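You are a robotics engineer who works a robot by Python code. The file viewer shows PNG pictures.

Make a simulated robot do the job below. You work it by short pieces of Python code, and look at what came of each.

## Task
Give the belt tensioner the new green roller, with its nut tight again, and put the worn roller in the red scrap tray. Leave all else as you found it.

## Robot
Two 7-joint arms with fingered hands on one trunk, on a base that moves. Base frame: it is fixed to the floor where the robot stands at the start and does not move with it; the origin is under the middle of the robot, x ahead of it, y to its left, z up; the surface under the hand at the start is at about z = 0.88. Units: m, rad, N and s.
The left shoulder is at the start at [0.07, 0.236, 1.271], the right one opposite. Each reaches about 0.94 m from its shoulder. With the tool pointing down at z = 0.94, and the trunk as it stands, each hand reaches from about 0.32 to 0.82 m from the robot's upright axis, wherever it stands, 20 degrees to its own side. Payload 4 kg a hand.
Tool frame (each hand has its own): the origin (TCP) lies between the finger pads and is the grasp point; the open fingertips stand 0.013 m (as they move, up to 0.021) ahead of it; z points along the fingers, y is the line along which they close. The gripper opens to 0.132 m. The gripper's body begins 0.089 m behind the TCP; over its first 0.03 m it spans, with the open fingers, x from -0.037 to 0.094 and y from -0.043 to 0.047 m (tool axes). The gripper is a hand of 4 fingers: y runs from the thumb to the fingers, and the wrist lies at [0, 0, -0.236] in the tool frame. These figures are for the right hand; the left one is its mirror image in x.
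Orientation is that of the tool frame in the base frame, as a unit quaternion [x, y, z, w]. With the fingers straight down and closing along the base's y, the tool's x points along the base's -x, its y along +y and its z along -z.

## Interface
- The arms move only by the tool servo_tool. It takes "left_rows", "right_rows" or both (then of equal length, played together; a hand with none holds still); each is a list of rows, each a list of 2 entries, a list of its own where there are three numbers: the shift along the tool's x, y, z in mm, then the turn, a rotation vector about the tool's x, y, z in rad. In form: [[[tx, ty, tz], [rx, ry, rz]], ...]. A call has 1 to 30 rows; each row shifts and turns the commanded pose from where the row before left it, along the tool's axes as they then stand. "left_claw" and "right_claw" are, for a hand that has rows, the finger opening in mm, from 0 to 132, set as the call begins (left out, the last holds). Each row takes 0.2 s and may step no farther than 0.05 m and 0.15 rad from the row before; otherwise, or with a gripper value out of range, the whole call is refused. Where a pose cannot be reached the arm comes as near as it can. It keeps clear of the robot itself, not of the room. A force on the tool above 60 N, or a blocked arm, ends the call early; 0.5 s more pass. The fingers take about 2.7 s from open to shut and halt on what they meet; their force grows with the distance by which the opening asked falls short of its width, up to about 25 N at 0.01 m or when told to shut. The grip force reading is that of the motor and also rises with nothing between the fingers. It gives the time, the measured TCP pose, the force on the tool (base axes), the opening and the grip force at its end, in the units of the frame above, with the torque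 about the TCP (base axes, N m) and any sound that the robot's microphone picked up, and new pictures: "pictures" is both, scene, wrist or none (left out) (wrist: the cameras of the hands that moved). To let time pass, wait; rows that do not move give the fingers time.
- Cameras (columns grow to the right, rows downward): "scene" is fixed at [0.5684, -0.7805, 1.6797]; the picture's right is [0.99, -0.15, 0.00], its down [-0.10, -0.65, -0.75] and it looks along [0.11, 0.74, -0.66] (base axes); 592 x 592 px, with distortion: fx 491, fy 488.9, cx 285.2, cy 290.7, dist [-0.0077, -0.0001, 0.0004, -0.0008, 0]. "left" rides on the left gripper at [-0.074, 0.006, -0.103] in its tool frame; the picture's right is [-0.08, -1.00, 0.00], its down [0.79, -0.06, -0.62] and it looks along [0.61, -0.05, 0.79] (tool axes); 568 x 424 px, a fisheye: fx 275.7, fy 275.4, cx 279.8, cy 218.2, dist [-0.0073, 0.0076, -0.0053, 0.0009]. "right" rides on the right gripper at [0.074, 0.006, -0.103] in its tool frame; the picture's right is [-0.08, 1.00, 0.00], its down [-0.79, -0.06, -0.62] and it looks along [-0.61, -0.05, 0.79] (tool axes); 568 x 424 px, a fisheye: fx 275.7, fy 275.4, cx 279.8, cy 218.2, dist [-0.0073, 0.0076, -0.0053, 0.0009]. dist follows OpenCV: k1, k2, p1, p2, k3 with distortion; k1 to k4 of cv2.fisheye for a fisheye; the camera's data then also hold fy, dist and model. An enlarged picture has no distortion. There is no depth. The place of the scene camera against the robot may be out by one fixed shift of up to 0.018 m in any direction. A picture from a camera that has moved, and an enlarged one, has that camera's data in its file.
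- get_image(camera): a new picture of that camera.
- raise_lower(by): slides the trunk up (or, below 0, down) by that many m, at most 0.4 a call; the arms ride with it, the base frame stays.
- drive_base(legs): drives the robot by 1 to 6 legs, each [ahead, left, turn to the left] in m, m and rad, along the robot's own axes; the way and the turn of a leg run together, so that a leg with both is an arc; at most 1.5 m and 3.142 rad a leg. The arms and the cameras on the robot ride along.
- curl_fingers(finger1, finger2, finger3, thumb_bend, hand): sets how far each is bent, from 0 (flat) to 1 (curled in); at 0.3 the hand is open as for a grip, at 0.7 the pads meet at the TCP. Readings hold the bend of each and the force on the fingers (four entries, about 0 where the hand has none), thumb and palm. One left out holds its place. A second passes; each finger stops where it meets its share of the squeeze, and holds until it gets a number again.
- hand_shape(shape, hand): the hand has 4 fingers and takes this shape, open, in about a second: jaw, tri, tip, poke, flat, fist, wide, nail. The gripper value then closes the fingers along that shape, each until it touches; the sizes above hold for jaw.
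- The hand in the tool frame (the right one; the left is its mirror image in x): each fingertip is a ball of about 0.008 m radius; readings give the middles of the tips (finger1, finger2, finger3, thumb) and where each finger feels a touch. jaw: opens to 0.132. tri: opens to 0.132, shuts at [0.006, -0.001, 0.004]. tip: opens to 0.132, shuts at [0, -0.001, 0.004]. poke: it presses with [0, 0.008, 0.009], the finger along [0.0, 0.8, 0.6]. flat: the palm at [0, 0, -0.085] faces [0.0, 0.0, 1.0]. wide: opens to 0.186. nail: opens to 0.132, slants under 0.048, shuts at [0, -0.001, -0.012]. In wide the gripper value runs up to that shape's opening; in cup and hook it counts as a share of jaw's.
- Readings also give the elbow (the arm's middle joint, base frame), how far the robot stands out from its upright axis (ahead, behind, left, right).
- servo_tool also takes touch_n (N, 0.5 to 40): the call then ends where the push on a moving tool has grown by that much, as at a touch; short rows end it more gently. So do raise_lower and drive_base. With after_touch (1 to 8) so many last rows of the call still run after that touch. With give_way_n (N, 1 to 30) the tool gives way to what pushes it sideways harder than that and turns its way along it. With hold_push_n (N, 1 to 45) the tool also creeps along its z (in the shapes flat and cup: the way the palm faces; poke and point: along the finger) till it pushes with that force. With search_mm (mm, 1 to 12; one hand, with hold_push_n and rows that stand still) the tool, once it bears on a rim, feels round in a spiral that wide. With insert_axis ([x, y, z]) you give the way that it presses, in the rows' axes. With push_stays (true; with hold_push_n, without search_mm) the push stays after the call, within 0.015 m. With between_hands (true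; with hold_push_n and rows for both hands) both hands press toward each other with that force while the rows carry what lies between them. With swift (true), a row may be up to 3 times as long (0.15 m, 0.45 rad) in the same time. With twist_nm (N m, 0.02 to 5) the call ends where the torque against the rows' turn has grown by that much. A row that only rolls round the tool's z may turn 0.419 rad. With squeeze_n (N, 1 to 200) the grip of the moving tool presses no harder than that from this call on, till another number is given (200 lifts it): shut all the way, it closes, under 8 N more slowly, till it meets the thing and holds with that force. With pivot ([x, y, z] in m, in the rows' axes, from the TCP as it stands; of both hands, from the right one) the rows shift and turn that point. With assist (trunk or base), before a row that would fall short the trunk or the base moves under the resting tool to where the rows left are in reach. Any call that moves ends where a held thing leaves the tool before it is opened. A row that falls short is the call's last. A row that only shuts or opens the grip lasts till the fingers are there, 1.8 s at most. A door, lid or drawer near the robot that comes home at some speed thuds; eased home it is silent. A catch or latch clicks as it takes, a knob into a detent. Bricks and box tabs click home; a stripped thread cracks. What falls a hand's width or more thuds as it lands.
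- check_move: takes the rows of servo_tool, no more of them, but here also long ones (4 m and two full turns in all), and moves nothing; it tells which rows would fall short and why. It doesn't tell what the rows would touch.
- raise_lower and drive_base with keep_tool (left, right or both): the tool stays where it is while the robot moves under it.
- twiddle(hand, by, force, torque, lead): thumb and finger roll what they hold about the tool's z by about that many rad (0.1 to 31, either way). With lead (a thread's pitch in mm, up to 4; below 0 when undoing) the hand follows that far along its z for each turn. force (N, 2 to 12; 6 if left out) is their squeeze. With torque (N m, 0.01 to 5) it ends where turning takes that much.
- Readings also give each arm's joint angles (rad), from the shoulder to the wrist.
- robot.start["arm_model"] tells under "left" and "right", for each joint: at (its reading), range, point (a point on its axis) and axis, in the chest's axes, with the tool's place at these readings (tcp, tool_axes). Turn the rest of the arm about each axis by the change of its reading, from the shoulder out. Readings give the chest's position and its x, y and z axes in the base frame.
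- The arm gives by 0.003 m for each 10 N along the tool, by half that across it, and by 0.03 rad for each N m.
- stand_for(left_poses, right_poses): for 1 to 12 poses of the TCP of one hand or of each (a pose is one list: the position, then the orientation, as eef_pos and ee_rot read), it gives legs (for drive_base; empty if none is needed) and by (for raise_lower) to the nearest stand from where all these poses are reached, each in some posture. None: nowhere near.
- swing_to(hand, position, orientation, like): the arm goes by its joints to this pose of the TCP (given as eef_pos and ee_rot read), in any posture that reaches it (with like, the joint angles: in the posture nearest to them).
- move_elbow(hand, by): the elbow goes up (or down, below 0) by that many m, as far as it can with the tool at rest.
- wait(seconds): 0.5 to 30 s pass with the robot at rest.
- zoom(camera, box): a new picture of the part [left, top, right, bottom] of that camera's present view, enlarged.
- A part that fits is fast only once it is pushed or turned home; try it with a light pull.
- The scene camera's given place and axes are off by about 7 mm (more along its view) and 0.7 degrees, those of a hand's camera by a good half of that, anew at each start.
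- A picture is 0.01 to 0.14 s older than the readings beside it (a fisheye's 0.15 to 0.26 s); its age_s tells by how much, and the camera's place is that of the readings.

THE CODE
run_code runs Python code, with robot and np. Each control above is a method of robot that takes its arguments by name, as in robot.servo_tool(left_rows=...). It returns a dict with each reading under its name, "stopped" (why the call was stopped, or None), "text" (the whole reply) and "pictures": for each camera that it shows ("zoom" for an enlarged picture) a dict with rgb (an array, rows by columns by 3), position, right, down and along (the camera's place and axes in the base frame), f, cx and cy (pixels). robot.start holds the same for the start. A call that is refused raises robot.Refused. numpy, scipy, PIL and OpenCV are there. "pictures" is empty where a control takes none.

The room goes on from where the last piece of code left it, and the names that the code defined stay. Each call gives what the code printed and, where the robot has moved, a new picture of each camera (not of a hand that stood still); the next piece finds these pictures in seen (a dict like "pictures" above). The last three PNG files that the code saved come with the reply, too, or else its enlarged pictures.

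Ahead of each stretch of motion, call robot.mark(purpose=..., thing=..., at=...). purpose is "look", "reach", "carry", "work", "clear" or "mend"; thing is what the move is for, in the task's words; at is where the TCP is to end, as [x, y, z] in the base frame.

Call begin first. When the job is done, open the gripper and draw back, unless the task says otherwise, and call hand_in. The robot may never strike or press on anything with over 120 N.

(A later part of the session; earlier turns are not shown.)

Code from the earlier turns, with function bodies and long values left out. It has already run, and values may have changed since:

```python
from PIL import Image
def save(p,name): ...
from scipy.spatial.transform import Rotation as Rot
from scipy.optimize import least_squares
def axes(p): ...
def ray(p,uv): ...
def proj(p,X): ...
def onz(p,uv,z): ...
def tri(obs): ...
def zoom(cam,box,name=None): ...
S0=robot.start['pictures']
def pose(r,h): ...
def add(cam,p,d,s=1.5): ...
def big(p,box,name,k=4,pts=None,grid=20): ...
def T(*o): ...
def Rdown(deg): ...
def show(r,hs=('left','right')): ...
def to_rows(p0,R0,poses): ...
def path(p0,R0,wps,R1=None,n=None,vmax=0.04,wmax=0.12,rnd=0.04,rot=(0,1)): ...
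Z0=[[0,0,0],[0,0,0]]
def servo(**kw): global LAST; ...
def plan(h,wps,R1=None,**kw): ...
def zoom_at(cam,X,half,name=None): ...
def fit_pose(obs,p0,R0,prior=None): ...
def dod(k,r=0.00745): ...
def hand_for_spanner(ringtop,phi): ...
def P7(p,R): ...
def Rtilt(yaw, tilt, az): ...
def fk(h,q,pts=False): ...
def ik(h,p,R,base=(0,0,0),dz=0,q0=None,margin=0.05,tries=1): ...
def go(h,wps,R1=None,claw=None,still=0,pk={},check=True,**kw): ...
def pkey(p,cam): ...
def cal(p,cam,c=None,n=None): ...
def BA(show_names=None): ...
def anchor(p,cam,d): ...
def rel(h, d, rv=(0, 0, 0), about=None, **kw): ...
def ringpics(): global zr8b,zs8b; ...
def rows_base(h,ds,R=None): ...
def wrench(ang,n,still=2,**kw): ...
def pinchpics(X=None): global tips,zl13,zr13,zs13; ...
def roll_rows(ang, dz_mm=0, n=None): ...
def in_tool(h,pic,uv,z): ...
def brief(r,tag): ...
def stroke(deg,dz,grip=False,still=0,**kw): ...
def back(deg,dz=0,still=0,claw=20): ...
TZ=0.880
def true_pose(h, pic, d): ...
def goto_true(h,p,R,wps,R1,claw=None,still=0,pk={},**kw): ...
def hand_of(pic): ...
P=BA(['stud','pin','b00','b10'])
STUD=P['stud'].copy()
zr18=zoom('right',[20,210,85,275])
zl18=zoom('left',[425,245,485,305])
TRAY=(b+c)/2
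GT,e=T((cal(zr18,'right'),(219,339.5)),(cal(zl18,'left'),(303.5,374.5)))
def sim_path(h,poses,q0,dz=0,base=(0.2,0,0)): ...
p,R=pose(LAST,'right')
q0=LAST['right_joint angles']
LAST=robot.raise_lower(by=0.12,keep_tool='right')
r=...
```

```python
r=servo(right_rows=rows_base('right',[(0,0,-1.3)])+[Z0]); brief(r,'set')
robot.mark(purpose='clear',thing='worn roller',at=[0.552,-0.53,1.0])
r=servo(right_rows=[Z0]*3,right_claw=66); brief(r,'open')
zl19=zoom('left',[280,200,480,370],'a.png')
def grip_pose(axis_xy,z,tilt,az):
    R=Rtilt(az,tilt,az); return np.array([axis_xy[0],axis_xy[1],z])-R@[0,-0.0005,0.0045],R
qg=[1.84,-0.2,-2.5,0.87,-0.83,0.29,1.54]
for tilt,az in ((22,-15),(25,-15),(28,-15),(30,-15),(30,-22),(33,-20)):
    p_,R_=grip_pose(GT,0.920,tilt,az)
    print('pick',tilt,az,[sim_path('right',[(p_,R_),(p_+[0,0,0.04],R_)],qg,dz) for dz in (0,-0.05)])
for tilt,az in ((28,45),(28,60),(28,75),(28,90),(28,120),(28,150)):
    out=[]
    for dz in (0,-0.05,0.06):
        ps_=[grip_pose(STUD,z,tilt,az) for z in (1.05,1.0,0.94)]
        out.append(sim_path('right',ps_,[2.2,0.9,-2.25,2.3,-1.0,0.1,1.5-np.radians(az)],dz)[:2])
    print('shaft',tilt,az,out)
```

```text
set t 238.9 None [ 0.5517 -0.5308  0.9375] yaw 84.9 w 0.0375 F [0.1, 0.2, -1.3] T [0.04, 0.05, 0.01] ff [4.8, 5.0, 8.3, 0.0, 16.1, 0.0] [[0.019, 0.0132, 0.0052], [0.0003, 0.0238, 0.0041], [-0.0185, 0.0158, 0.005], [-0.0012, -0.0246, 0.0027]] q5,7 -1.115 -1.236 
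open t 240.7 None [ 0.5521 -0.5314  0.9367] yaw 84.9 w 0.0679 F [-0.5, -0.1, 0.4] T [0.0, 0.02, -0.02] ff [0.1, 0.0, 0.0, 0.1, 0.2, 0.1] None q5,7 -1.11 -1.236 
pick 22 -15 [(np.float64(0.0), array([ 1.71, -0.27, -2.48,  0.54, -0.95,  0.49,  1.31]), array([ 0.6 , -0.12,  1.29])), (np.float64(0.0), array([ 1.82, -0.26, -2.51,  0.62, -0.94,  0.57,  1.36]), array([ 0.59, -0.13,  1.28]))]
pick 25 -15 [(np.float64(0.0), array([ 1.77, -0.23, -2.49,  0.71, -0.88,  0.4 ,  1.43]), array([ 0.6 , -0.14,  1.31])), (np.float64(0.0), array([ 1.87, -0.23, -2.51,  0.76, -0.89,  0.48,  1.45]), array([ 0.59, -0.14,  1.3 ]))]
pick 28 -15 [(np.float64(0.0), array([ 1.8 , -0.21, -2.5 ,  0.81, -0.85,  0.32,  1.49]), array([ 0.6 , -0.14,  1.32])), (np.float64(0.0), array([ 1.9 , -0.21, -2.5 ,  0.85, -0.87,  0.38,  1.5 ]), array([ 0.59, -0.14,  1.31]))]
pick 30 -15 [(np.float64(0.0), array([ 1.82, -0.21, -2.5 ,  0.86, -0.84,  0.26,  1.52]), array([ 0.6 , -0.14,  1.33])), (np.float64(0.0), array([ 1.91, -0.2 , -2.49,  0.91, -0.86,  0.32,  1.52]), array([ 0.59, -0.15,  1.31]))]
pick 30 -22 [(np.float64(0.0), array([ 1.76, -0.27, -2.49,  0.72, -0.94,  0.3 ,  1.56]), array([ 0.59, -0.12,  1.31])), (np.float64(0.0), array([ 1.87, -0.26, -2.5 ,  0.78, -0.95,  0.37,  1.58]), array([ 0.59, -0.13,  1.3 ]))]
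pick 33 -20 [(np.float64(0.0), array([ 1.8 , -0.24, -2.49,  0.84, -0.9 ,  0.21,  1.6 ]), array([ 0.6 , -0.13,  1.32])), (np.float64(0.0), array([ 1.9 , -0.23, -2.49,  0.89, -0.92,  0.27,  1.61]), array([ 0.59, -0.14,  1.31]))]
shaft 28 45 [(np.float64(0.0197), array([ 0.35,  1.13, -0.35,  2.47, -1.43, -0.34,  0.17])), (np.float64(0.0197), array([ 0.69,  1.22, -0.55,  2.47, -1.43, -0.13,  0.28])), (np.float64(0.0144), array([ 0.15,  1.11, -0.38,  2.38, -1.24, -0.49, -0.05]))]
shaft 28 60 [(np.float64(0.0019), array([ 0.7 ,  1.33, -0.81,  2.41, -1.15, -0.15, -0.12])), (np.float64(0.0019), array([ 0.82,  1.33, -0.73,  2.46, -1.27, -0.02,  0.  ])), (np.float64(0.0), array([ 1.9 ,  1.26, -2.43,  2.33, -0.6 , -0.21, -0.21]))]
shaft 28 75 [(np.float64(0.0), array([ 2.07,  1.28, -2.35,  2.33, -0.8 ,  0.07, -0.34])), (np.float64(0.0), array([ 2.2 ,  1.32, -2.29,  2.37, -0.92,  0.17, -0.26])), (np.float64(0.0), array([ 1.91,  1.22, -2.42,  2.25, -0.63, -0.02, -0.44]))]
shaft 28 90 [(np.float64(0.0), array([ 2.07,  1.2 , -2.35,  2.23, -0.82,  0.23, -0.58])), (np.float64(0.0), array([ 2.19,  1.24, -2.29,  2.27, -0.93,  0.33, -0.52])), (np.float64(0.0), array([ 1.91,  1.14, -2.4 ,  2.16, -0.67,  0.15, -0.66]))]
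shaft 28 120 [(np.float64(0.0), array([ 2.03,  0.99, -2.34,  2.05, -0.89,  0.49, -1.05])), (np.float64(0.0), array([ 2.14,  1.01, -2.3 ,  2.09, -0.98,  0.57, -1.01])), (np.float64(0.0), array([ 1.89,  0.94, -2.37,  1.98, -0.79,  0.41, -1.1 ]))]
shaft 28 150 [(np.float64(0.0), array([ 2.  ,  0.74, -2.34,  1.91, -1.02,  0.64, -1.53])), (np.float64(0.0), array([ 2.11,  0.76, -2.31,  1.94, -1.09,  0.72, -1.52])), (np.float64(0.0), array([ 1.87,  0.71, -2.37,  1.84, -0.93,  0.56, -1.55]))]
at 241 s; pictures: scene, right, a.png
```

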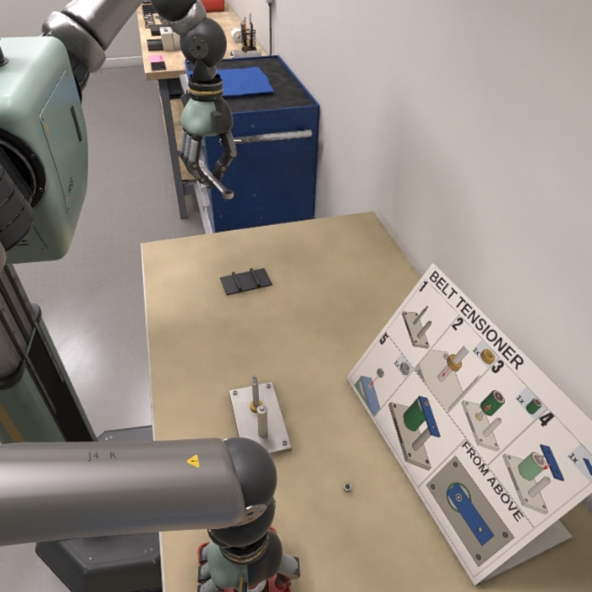

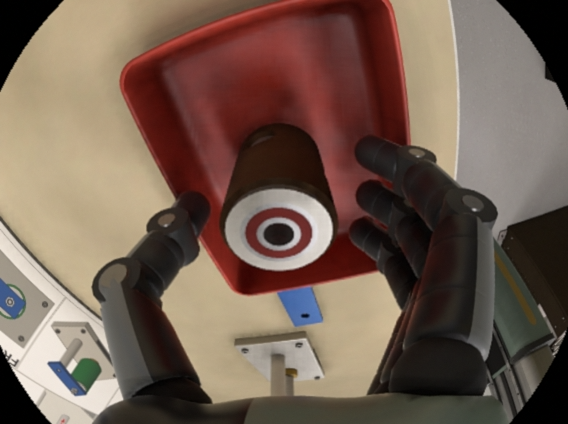

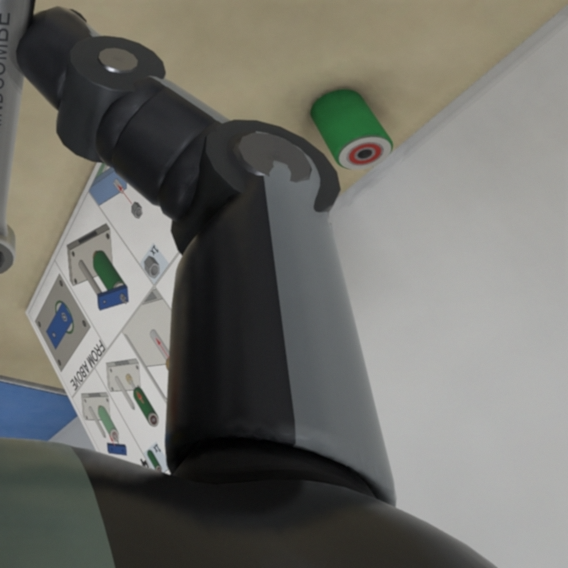

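```python
TILT=27; pg,Rg=grip_pose(GT,0.921,TILT,-15); print(pg)
p,R=pose(LAST,'right')
robot.mark(purpose='reach',thing='green roller',at=pg.tolist())
r=go('right',[p+[0,0,0.10],[0.66,-0.33,1.10],[0.73,-0.09,1.13]],Rtilt(0,10,0),claw=70,pk=dict(rnd=0.06,vmax=0.045,wmax=0.14,rot=(0.12,1)))
if r is not None:
    LAST=robot.raise_lower(by=-0.12); show(LAST); print(LAST['chest position'])
    pre=pg-Rg[:,2]*0.075
    rows=plan('right',[[0.80,-0.02,1.005],pre],Rg,rnd=0.05,vmax=0.03); print(robot.check_move(right_rows=rows)['text'])
    seen_r=robot.get_image(camera='right')['pictures']['right']
```

```text
[ 0.976  -0.0354  0.925 ]
t 244.2 stopped: None
right [ 0.731  -0.0879  1.1281] yaw 0.01 z [ 0.1753 -0.002  -0.9845] F [-0.2, 0.5, -1.2] T [0.02, 0.0, 0.02] w 0.0697 gf 0.0 ff [0.0, 0.0, 0.1, 0.0, 0.1, 0.0]
   tips [[0.0227, 0.0425, 0.0053], [-0.0005, 0.0423, 0.0051], [-0.0224, 0.0434, 0.0052], [0.0001, -0.0435, 0.0045]] q [1.977, 0.407, -1.944, 1.89, -1.241, 0.113, 1.461]
   | left_touch: [[-0.0229, 0.0066, 0.0036], [-0.0009, 0.0058, 0.0048], [0.023, 0.0061, 0.0054], [0.0001, -0.0081, 0.004]]
   | right joints allow a turn about the tool's z of: [1.571, -4.712]
t 246.2 stopped: None
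left [0.5492 0.1015 1.1093] yaw 110.41 z [-0.0458 -0.0484 -0.9978] F [-0.6, -0.7, -0.8] T [0.0, -0.02, 0.02] w 0.0094 gf 24.7 ff [6.4, 10.0, 6.5, 0.0, 23.2, 0.0]
   tips [[-0.0232, 0.0116, 0.004], [-0.0009, 0.0108, 0.0048], [0.0226, 0.0106, 0.0056], [-0.0004, -0.014, 0.0031]] q [2.276, 0.593, -1.787, 2.363, -1.208, 0.571, 0.607]
right [ 0.7311 -0.0881  1.0105] yaw 0.01 z [ 0.1734 -0.002  -0.9849] F [-0.4, -0.4, 0.0] T [0.03, 0.0, -0.02] w 0.0697 gf 0.0 ff [0.1, 0.1, 0.0, 0.0, 0.1, 0.0]
   tips [[0.0227, 0.0425, 0.0053], [-0.0005, 0.0423, 0.0051], [-0.0224, 0.0434, 0.0052], [0.0001, -0.0435, 0.0045]] q [1.981, 0.401, -1.955, 1.888, -1.23, 0.115, 1.463]
   | left_touch: [[-0.0232, 0.006, 0.004], [0.0008, 0.0058, 0.0048], [0.023, 0.0064, 0.0049], [-0.0003, -0.0077, 0.0039]]
[0.2054, 0.0008, 1.2723]
every row is in reach
right fingertips at the last pose, as now bent (base frame): [[0.936, 0.017, 0.976], [0.956, 0.012, 0.986], [0.976, 0.007, 0.997], [0.933, -0.071, 0.987]]
at 246 s; pictures: scene, right, left
```

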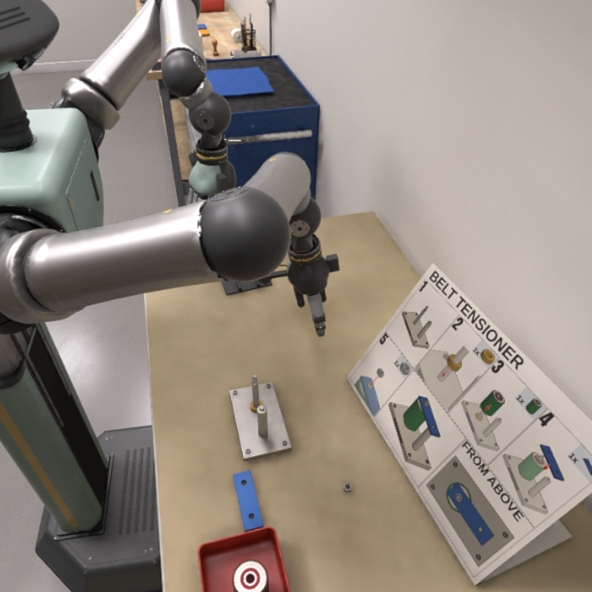

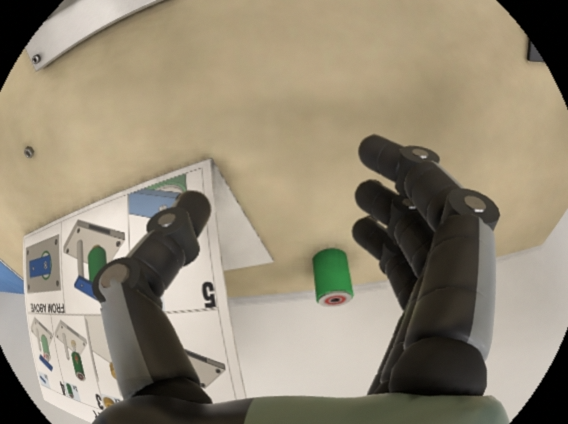

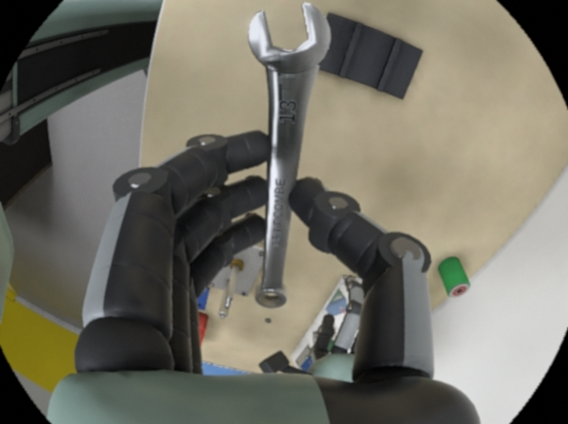

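```python
q=cal(seen_r,'right'); sc=cal(S0['scene'],'scene')
print('front foot',onz(q,(212,158),TZ),onz(sc,(347,378),TZ),'rear foot',onz(q,(273,262),TZ))
o,d=ray(sc,(432,264)); 
for uv in [(228,300),(246,398)]:
    a,b=ray(q,uv); o2,d2=ray(sc,(347,378)); n=np.cross(d,d2); t=((o-a)@n)/(b@n); print('edge',a+b*t)
print('green top',onz(q,(335,299),GT[2]))
r=go('right',[[0.80,-0.015,1.005],pre],Rg,claw=68,still=4,pk=dict(rnd=0.05,vmax=0.03))
zr20=zoom('right',[170,100,400,300]); big(zr20,[40,40,530,530],'a.png',2,pts=[proj(cal(zr20,'right'),GT)])
```

```text
front foot [ 0.7886 -0.16    0.88  ] [ 0.7897 -0.1581  0.88  ] rear foot [ 0.9765 -0.1192  0.88  ]
edge [ 0.8519 -0.1451  0.9975]
edge [ 0.8954 -0.1349  1.0775]
green top [ 0.9719 -0.0377  0.9471]
t 249.9 stopped: None
right [ 0.9424 -0.0281  0.9902] yaw -15.11 z [ 0.4387 -0.1108 -0.8918] F [-0.4, -0.1, 0.3] T [0.01, 0.02, -0.02] w 0.0687 gf 0.1 ff [0.0, 0.0, 0.0, 0.1, 0.0, 0.0]
   tips [[0.0227, 0.0425, 0.0053], [-0.0005, 0.0423, 0.0051], [-0.0231, 0.0421, 0.0045], [0.0001, -0.0435, 0.0045]] q [1.813, -0.049, -2.093, 1.007, -1.124, 0.026, 1.363]
   | left_mean force: [-0.2, 0.1, -0.55]
   | left_touch: [[-0.0227, 0.0077, 0.0041], [0.0, 0.0059, 0.0051], [0.0233, 0.0047, 0.0054], [-0.0004, -0.0083, 0.0042]]
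   | right_mean force: [-0.04, -0.17, 0.04]
   | right joints allow a turn about the tool's z of: [5.061, -4.712]
at 250 s; pictures: scene, right, a.png
```

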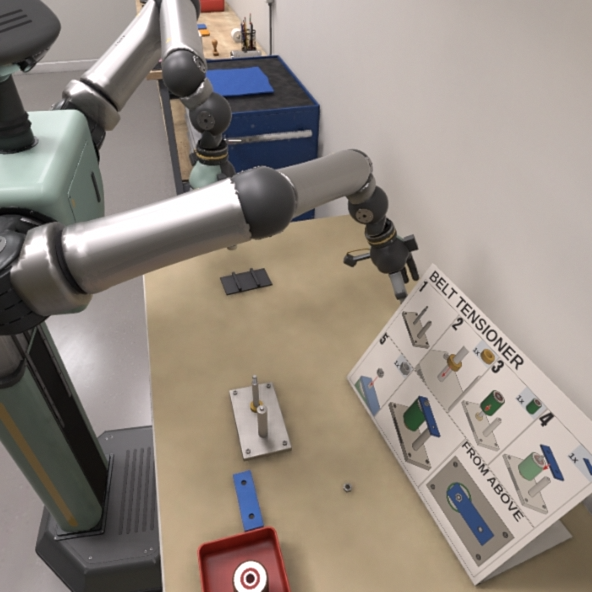

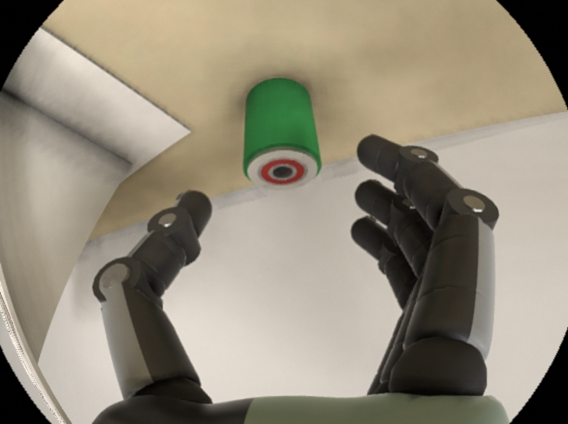

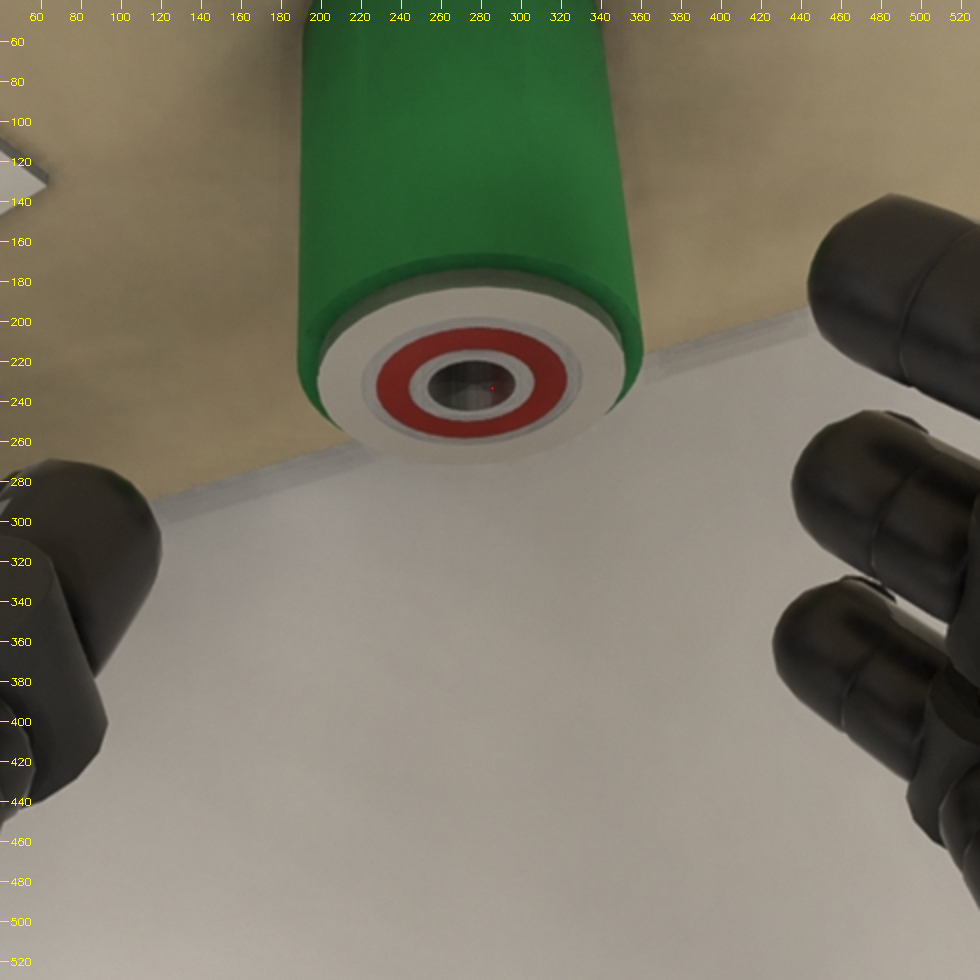

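```python
def fit_circle(pic,uvs,r,c0,nrm=(0,0,1),fixz=None):
    nrm=np.array(nrm,float)
    def res(c):
        out=[]
        for uv in uvs:
            o,d=ray(pic,uv); X=o+d*((c-o)@nrm)/(d@nrm); out.append((np.linalg.norm(X-c)-r)*1e4)
        if fixz is not None: out.append((c[2]-fixz)*1e4*0.3)
        return out
    s=least_squares(res,c0,x_scale=0.001); return s.x,np.round(s.fun,1)
q=cal(zr20,'right',n=np.zeros(6))
c,f=fit_circle(q,[(198,231),(352,226),(276,183),(272,272),(220,200),(330,196),(322,259),(225,261)],0.022,GT,fixz=0.947); print(c,f,onz(q,(275.5,232),c[2]))
GT2=onz(q,(275.5,232),0.947); GT2[:2]=(GT2[:2]+c[:2])/2; print(GT2)
pg,Rg=grip_pose(GT2,0.922,TILT,-15)
r=go('right',[pg],Rg,touch_n=3,pk=dict(vmax=0.02),still=1)
if r is not None and r['stopped'] is None:
    r=servo(right_rows=[Z0]*7,right_claw=0,squeeze_n=18); show(r,('right',))
zr21=zoom('right',[170,90,400,330]); big(zr21,[40,0,530,568],'a.png',2)
zl21=zoom('left',[415,235,495,315],'b.png')
```

```text
[ 0.9752 -0.0389  0.9477] [ 4.2  4.   1.8  5.2 -1.1 -3.4 -3.  -5.4  2.1] [ 0.9751 -0.0387  0.9477]
[ 0.9756 -0.0389  0.947 ]
t 253.3 stopped: None
right [ 0.9756 -0.0386  0.9264] yaw -14.82 z [ 0.4354 -0.1196 -0.8923] F [-0.4, 0.2, -0.9] T [-0.02, -0.01, 0.0] w 0.0687 gf 0.1 ff [0.0, 0.0, 0.0, 0.0, 0.1, 0.0]
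   tips [[0.0227, 0.0425, 0.0053], [-0.0005, 0.0423, 0.0051], [-0.0231, 0.0421, 0.0045], [0.0001, -0.0435, 0.0045]] q [1.665, -0.145, -2.21, 0.728, -1.014, 0.091, 1.262]
   | left_touch: [[-0.0232, 0.0066, 0.0042], [-0.0001, 0.0054, 0.0048], [0.023, 0.0052, 0.005], [0.0003, -0.0085, 0.0043]]
   | right joints allow a turn about the tool's z of: [4.712, -4.538]
t 255.9 stopped: None
right [ 0.9751 -0.0382  0.926 ] yaw -14.82 z [ 0.4337 -0.1194 -0.8931] F [-1.1, 0.4, -0.1] T [-0.04, 0.03, 0.0] w 0.0393 gf 12.8 ff [4.1, 3.8, 3.8, 0.1, 11.3, 0.0]
   tips [[0.0233, 0.0294, 0.0052], [0.0002, 0.0329, 0.0043], [-0.0236, 0.0216, 0.0056], [0.0001, -0.0286, 0.0024]] q [1.665, -0.145, -2.21, 0.728, -1.014, 0.091, 1.262]
   | left_mean force: [-0.16, 0.23, -0.73]
   | left_touch: [[-0.0227, 0.0067, 0.004], [-0.0002, 0.0066, 0.0042], [0.023, 0.0061, 0.0053], [0.0002, -0.0082, 0.004]]
   | right_mean force: [-0.15, 0.06, 0.04]
   | right_touch: [[0.0196, 0.025, 0.0056], [0.0004, 0.0269, 0.0036], [-0.0195, 0.0172, 0.0026], [0.0024, -0.0218, 0.002]]
   | right joints allow a turn about the tool's z of: [4.712, -4.538]
at 256 s; pictures: scene, right, a.png, b.png
```

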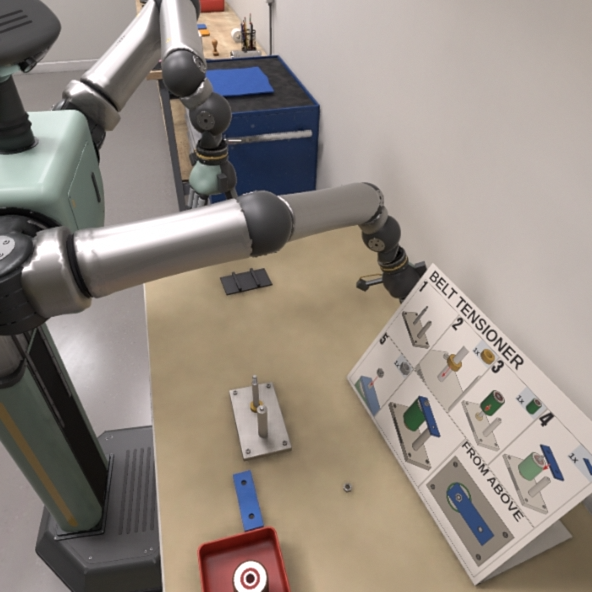

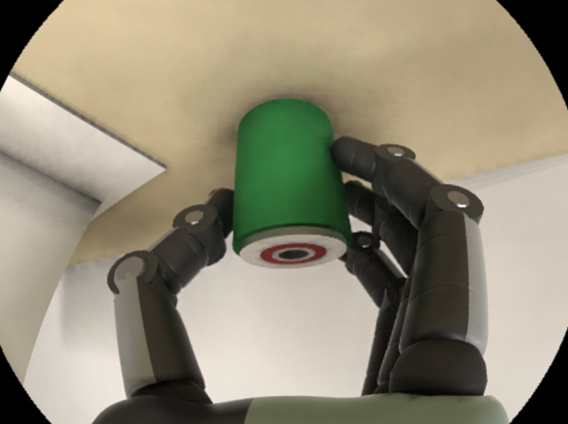

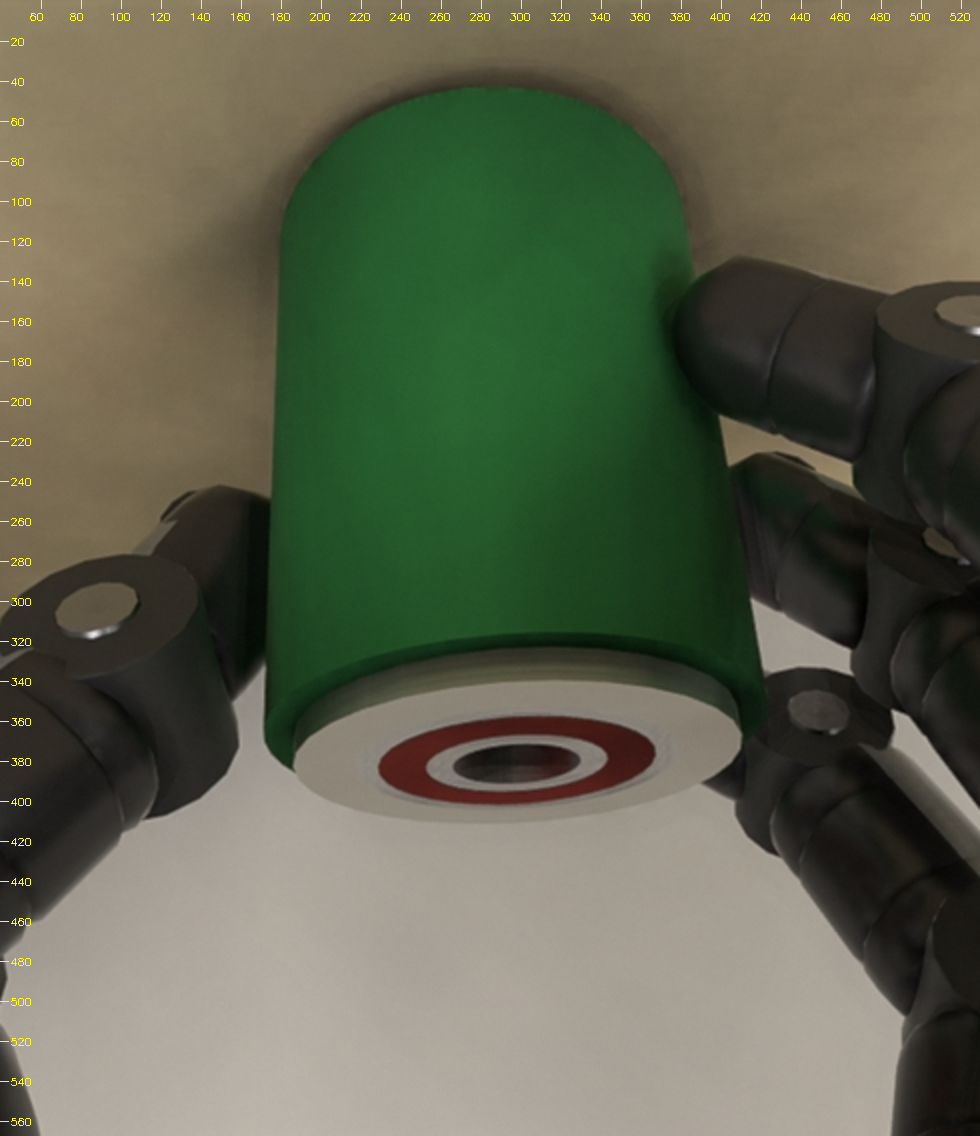

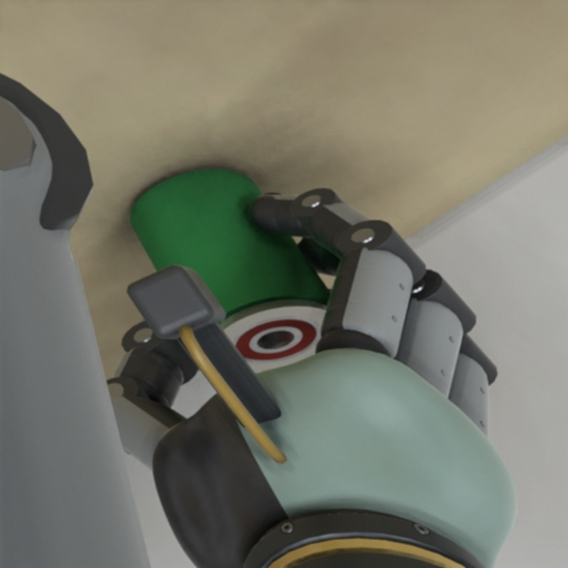

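```python
p,R=pose(LAST,'right'); q=cal(zr21,'right',n=np.zeros(6))
c,f=fit_circle(q,[(186,383),(410,368),(310,339),(285,411)],0.022,GT2,fixz=0.947); print(c,f,onz(q,(298,380),0.947))
gr_t=R.T@(np.array([c[0],c[1],0.947])-p); gr_a=R.T@np.array([0,0,1.]); print(gr_t,gr_a)
AZ=76; Rs_=Rot.from_euler('z',AZ+14.8,degrees=True).as_matrix()@R
top=np.array([STUD[0],STUD[1],STUD[2]+0.067+0.012]); pt=top-Rs_@gr_t; print(pt)
robot.mark(purpose='carry',thing='green roller',at=(pt-[0,0,0.10]).tolist())
r=go('right',[p+[-0.004,0.002,0.05],[0.80,-0.035,1.05],[0.66,-0.16,1.075],pt+[0,0,0.02],pt],Rs_,still=4,pk=dict(rnd=0.05,vmax=0.035,wmax=0.12,rot=(0.3,0.92)))
def rollpics():
    global zr22,zs22,zl22
    p,R=pose(LAST,'right'); t=p+R@gr_t; b=t-R@gr_a*0.067; print('expected top',t,'bottom',b)
    zr22=zoom('right',[150,20,420,300]); zs22=zoom_at('scene',(t+b)/2-[0,0,0.02],50); zl22=zoom_at('left',(t+b)/2-[0,0,0.02],50)
    for z,c_,n in ((zr22,'right','a.png'),(zs22,'scene','b.png'),(zl22,'left','c.png')):
        big(z,[80,0,500,568],n,2,pts=[proj(cal(z,c_),X) for X in (t,b,STUD,P['pin'],P['b00'],P['b01'],P['b10'])])
rollpics()
```

```text
[ 0.971  -0.0359  0.9502] [-3.2 -3.2  5.8  4.6  9.6] [ 0.9798 -0.0383  0.947 ]
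[-0.0054  0.0011 -0.0208] [-0.4498 -0.004  -0.8931]
[ 0.5966 -0.2074  1.0469]
t 262.4 stopped: None
right [ 0.5947 -0.2055  1.0457] yaw 76.21 z [ 0.1182  0.4336 -0.8933] F [-0.8, -0.7, -2.3] T [0.0, 0.03, -0.01] w 0.0374 gf 18.4 ff [6.3, 5.4, 3.8, 0.1, 14.8, 0.2]
   tips [[0.0232, 0.0282, 0.0053], [0.0002, 0.0329, 0.0043], [-0.0226, 0.0201, 0.0048], [0.0, -0.0274, 0.0046]] q [2.162, 1.312, -2.014, 2.426, -1.077, 0.269, -0.134]
   | left_mean force: [-0.26, -0.09, -0.98]
   | left_touch: [[-0.023, 0.0059, 0.0035], [0.0001, 0.0061, 0.0057], [0.0233, 0.006, 0.0052], [-0.0004, -0.0071, 0.0038]]
   | right_mean force: [-0.08, 0.06, -2.99]
   | right_touch: [[0.0202, 0.0248, 0.0067], [0.0018, 0.0264, 0.0049], [-0.0196, 0.0161, 0.0028], [0.0019, -0.0212, 0.0031]]
   | right joints allow a turn about the tool's z of: [3.142, -2.793]
expected top [ 0.5923 -0.2096  1.0667] bottom [ 0.5927 -0.2098  0.9997]
at 262 s; pictures: scene, right, a.png, b.png, c.png
```

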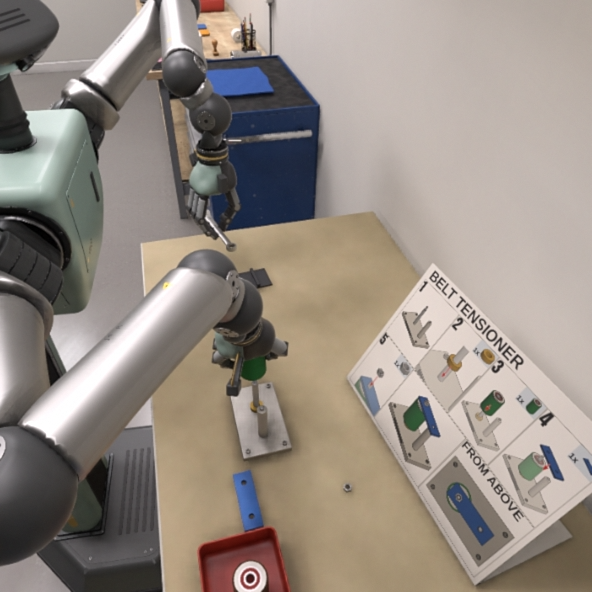

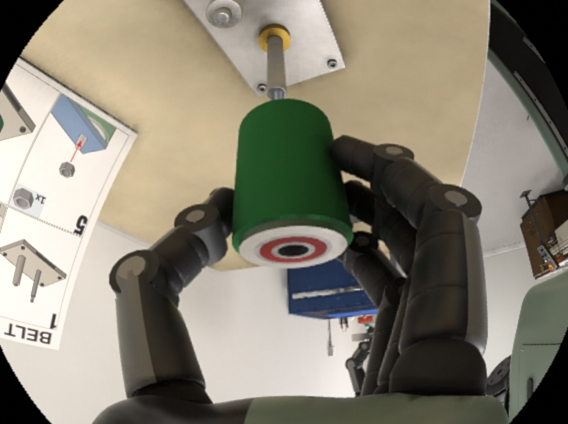

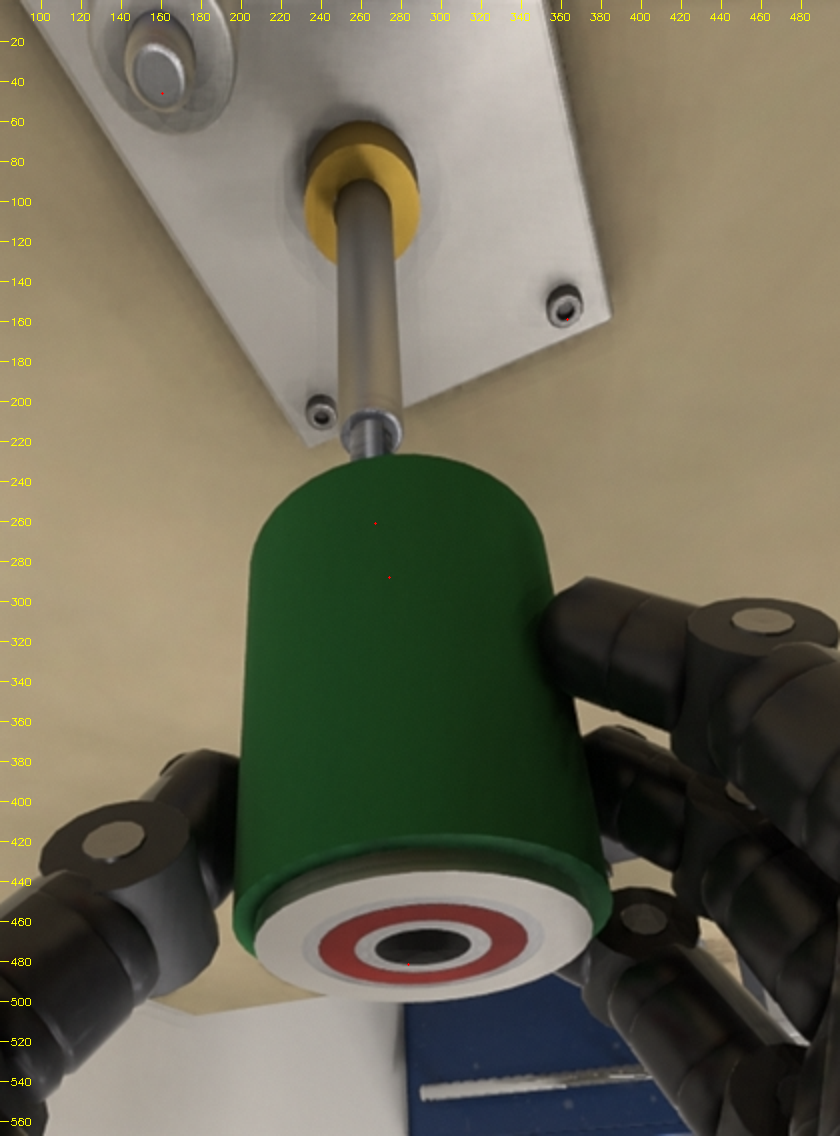

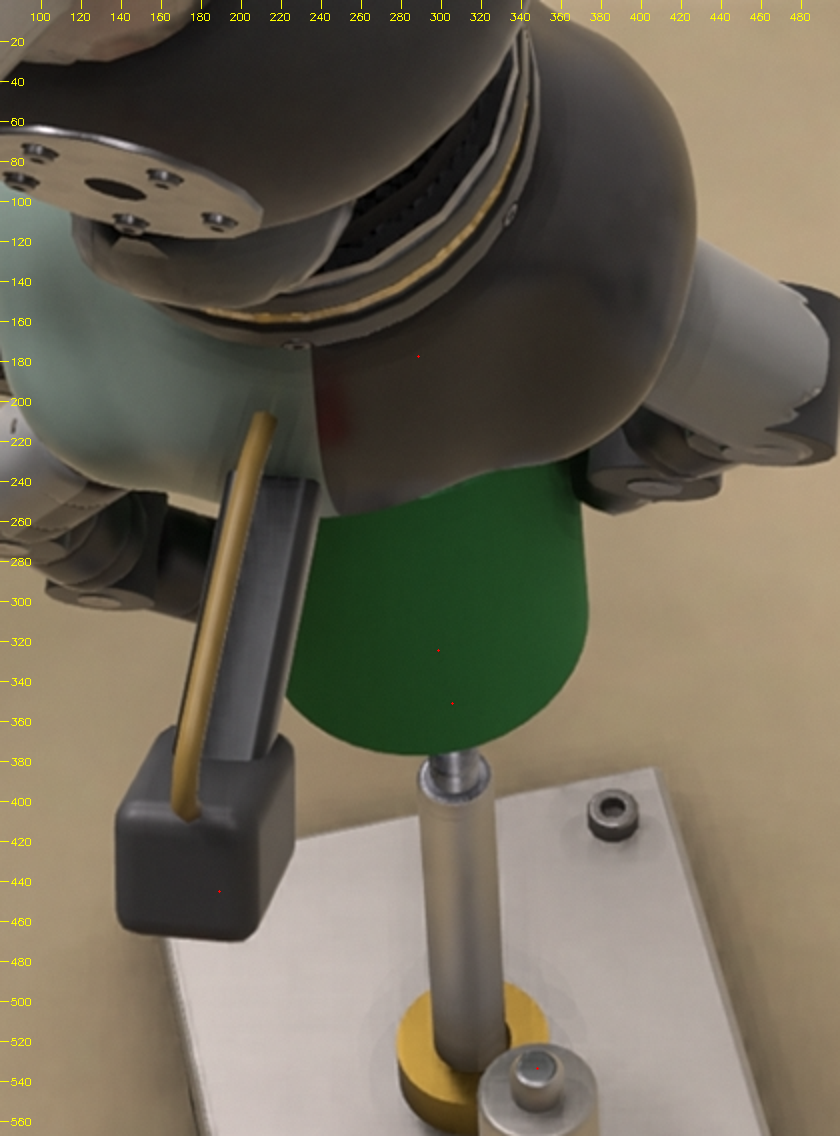

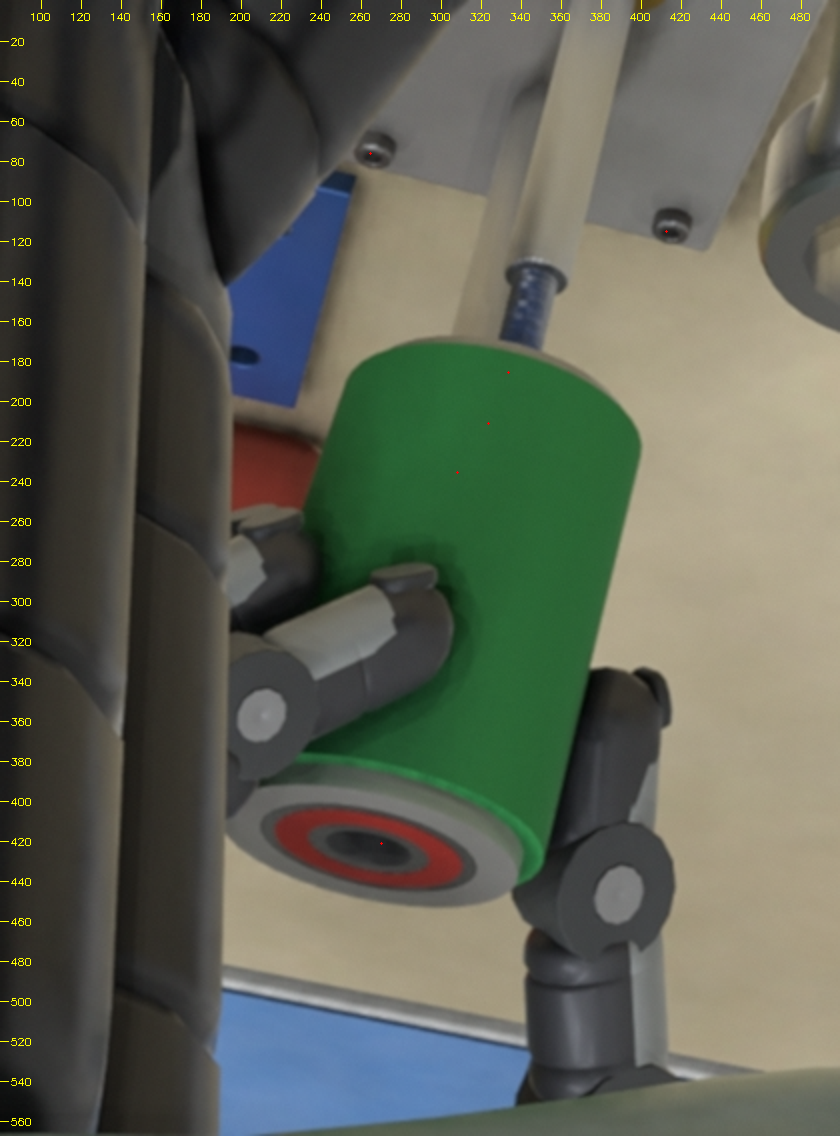

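```python
import inspect
for n,z in (('zr22',zr22),('zs22',zs22),('zl22',zl22)):
    print(n,{k:(np.round(v,4) if k!='rgb' and not isinstance(v,str) else '') for k,v in z.items()}, z['rgb'].shape)
    Image.fromarray(np.asarray(z['rgb']).astype(np.uint8)).resize((z['rgb'].shape[1]*2,z['rgb'].shape[0]*2),Image.BICUBIC).save(n+'.png')
```

```text
zr22 {'position': array([ 0.5602, -0.3146,  1.103 ]), 'right': array([-0.9499,  0.3113,  0.0243]), 'down': array([0.1543, 0.4   , 0.9034]), 'along': array([ 0.2716,  0.862 , -0.428 ]), 'f': np.float64(422.7), 'cx': np.float64(270.2), 'cy': np.float64(423.0), 'age_s': np.float64(0.222), 'rgb': ''} (568, 568, 3)
zs22 {'position': array([ 0.5684, -0.7805,  1.6797]), 'right': array([ 0.9889, -0.1487,  0.    ]), 'down': array([-0.0984, -0.6546, -0.7495]), 'along': array([ 0.1114,  0.7412, -0.662 ]), 'f': np.float64(2894.8), 'cx': np.float64(485.6), 'cy': np.float64(-155.8), 'age_s': np.float64(0.029), 'rgb': ''} (592, 592, 3)
zl22 {'position': array([0.5225, 0.1737, 1.2104]), 'right': array([ 0.9066,  0.4169, -0.0648]), 'down': array([ 0.3597, -0.6834,  0.6352]), 'along': array([ 0.2205, -0.5992, -0.7696]), 'f': np.float64(1216.7), 'cx': np.float64(579.6), 'cy': np.float64(-236.2), 'age_s': np.float64(0.215), 'rgb': ''} (568, 568, 3)
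at 262 s; pictures: zr22.png, zs22.png, zl22.png
```

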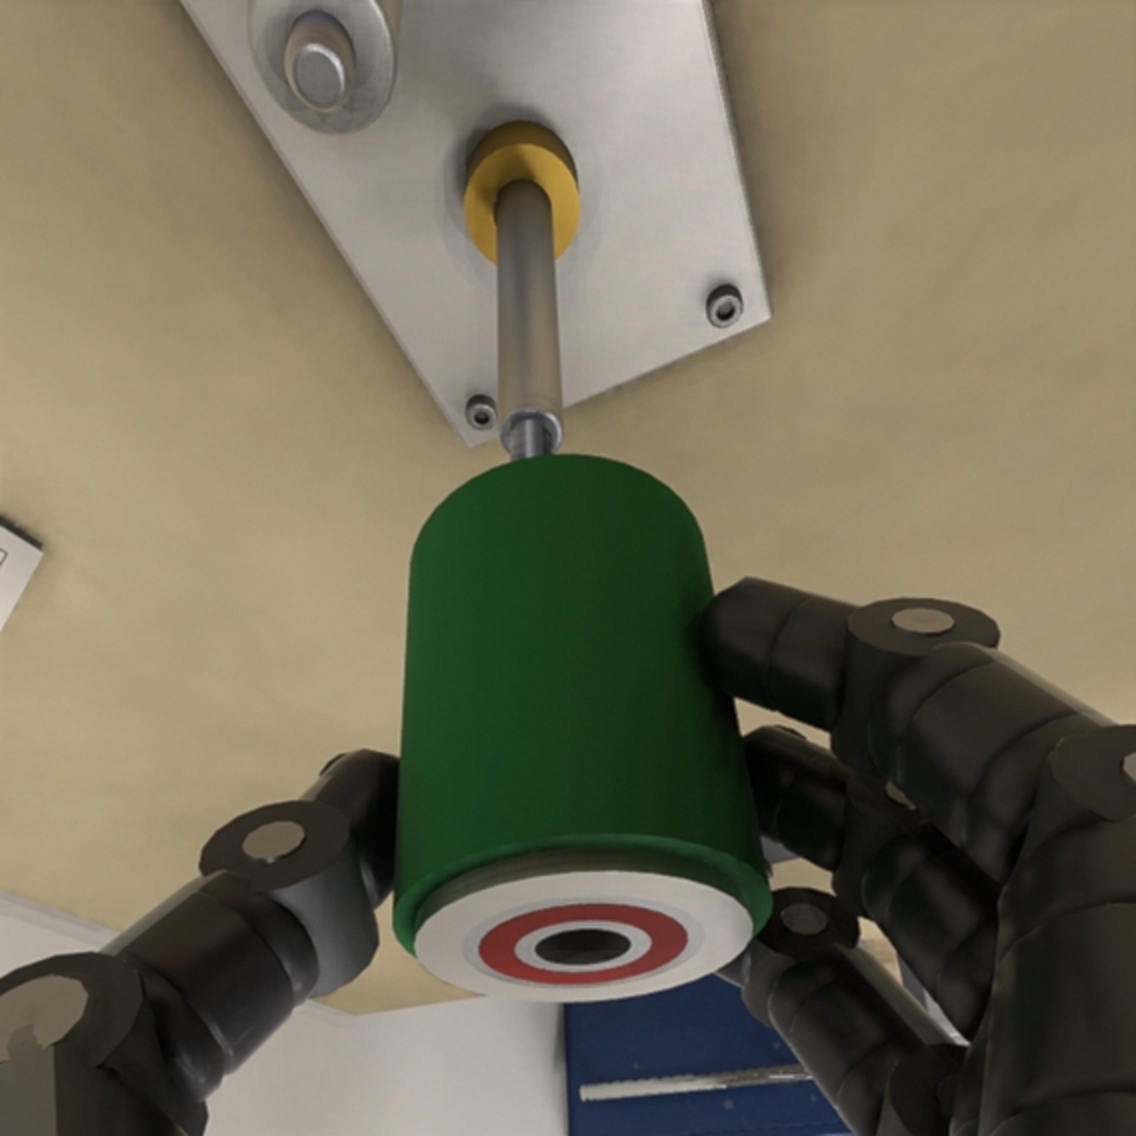

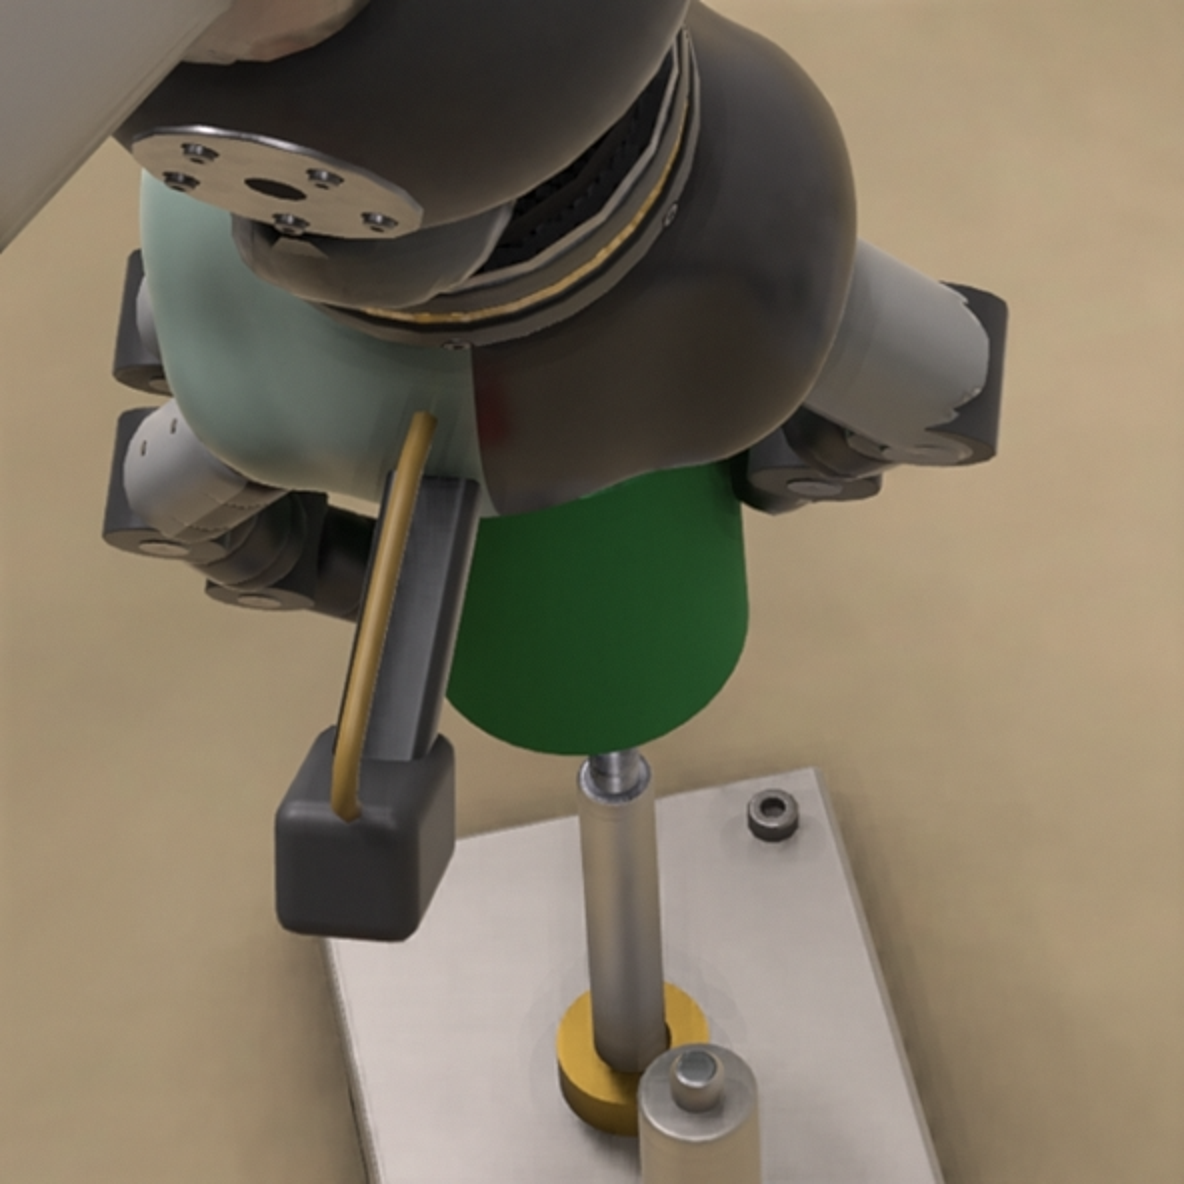

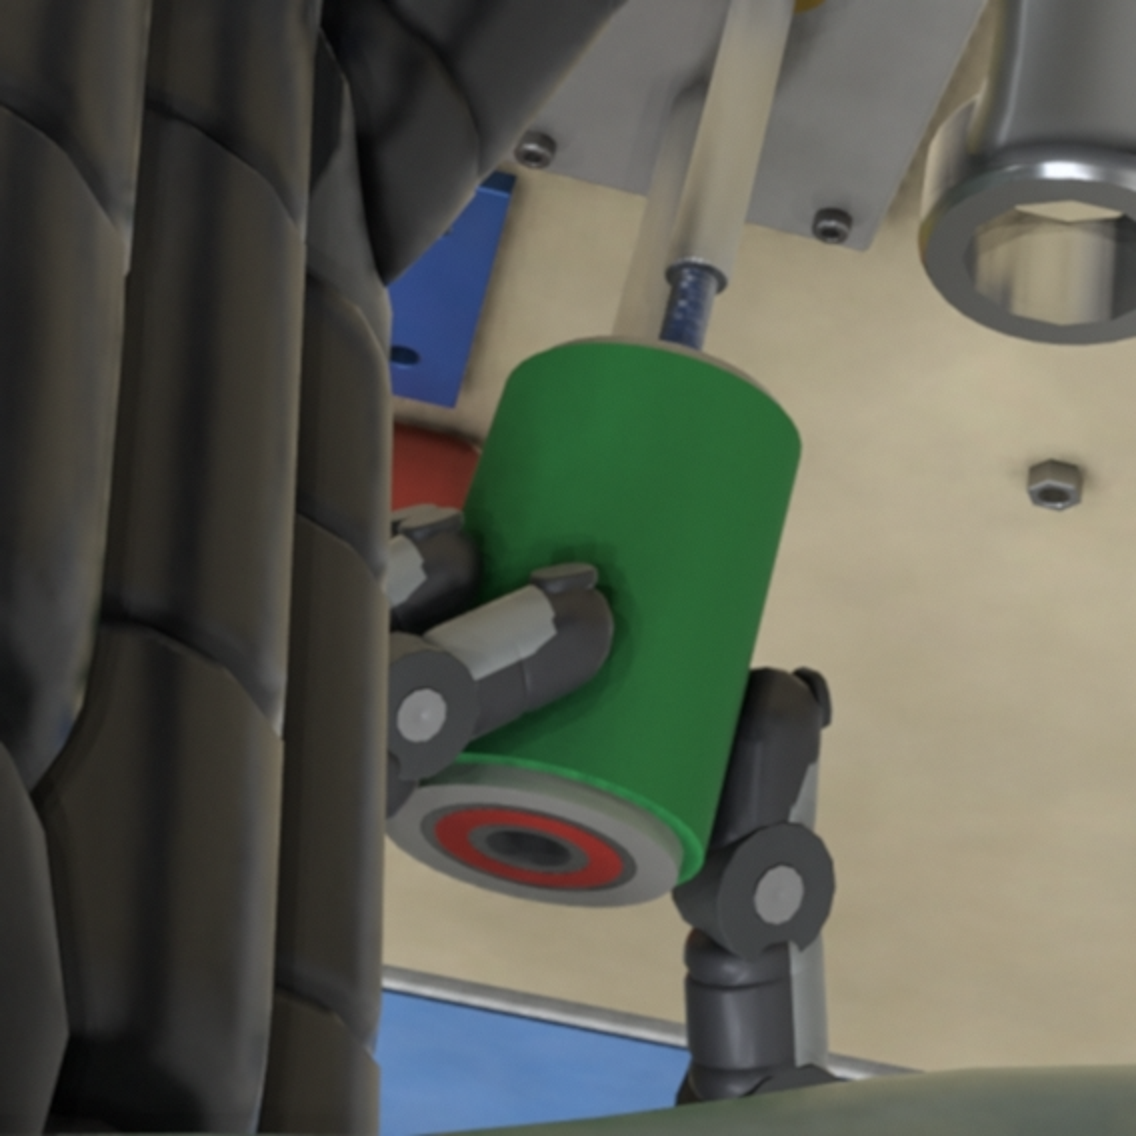

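```python
from scipy.optimize import least_squares
from skimage import measure as _m  if False else None
```

```text
Traceback (most recent call last):
  File "code93", line 2
    from skimage import measure as _m  if False else None
                                       ^^
SyntaxError: invalid syntax
at 262 s; pictures: none, as the robot has not moved
```

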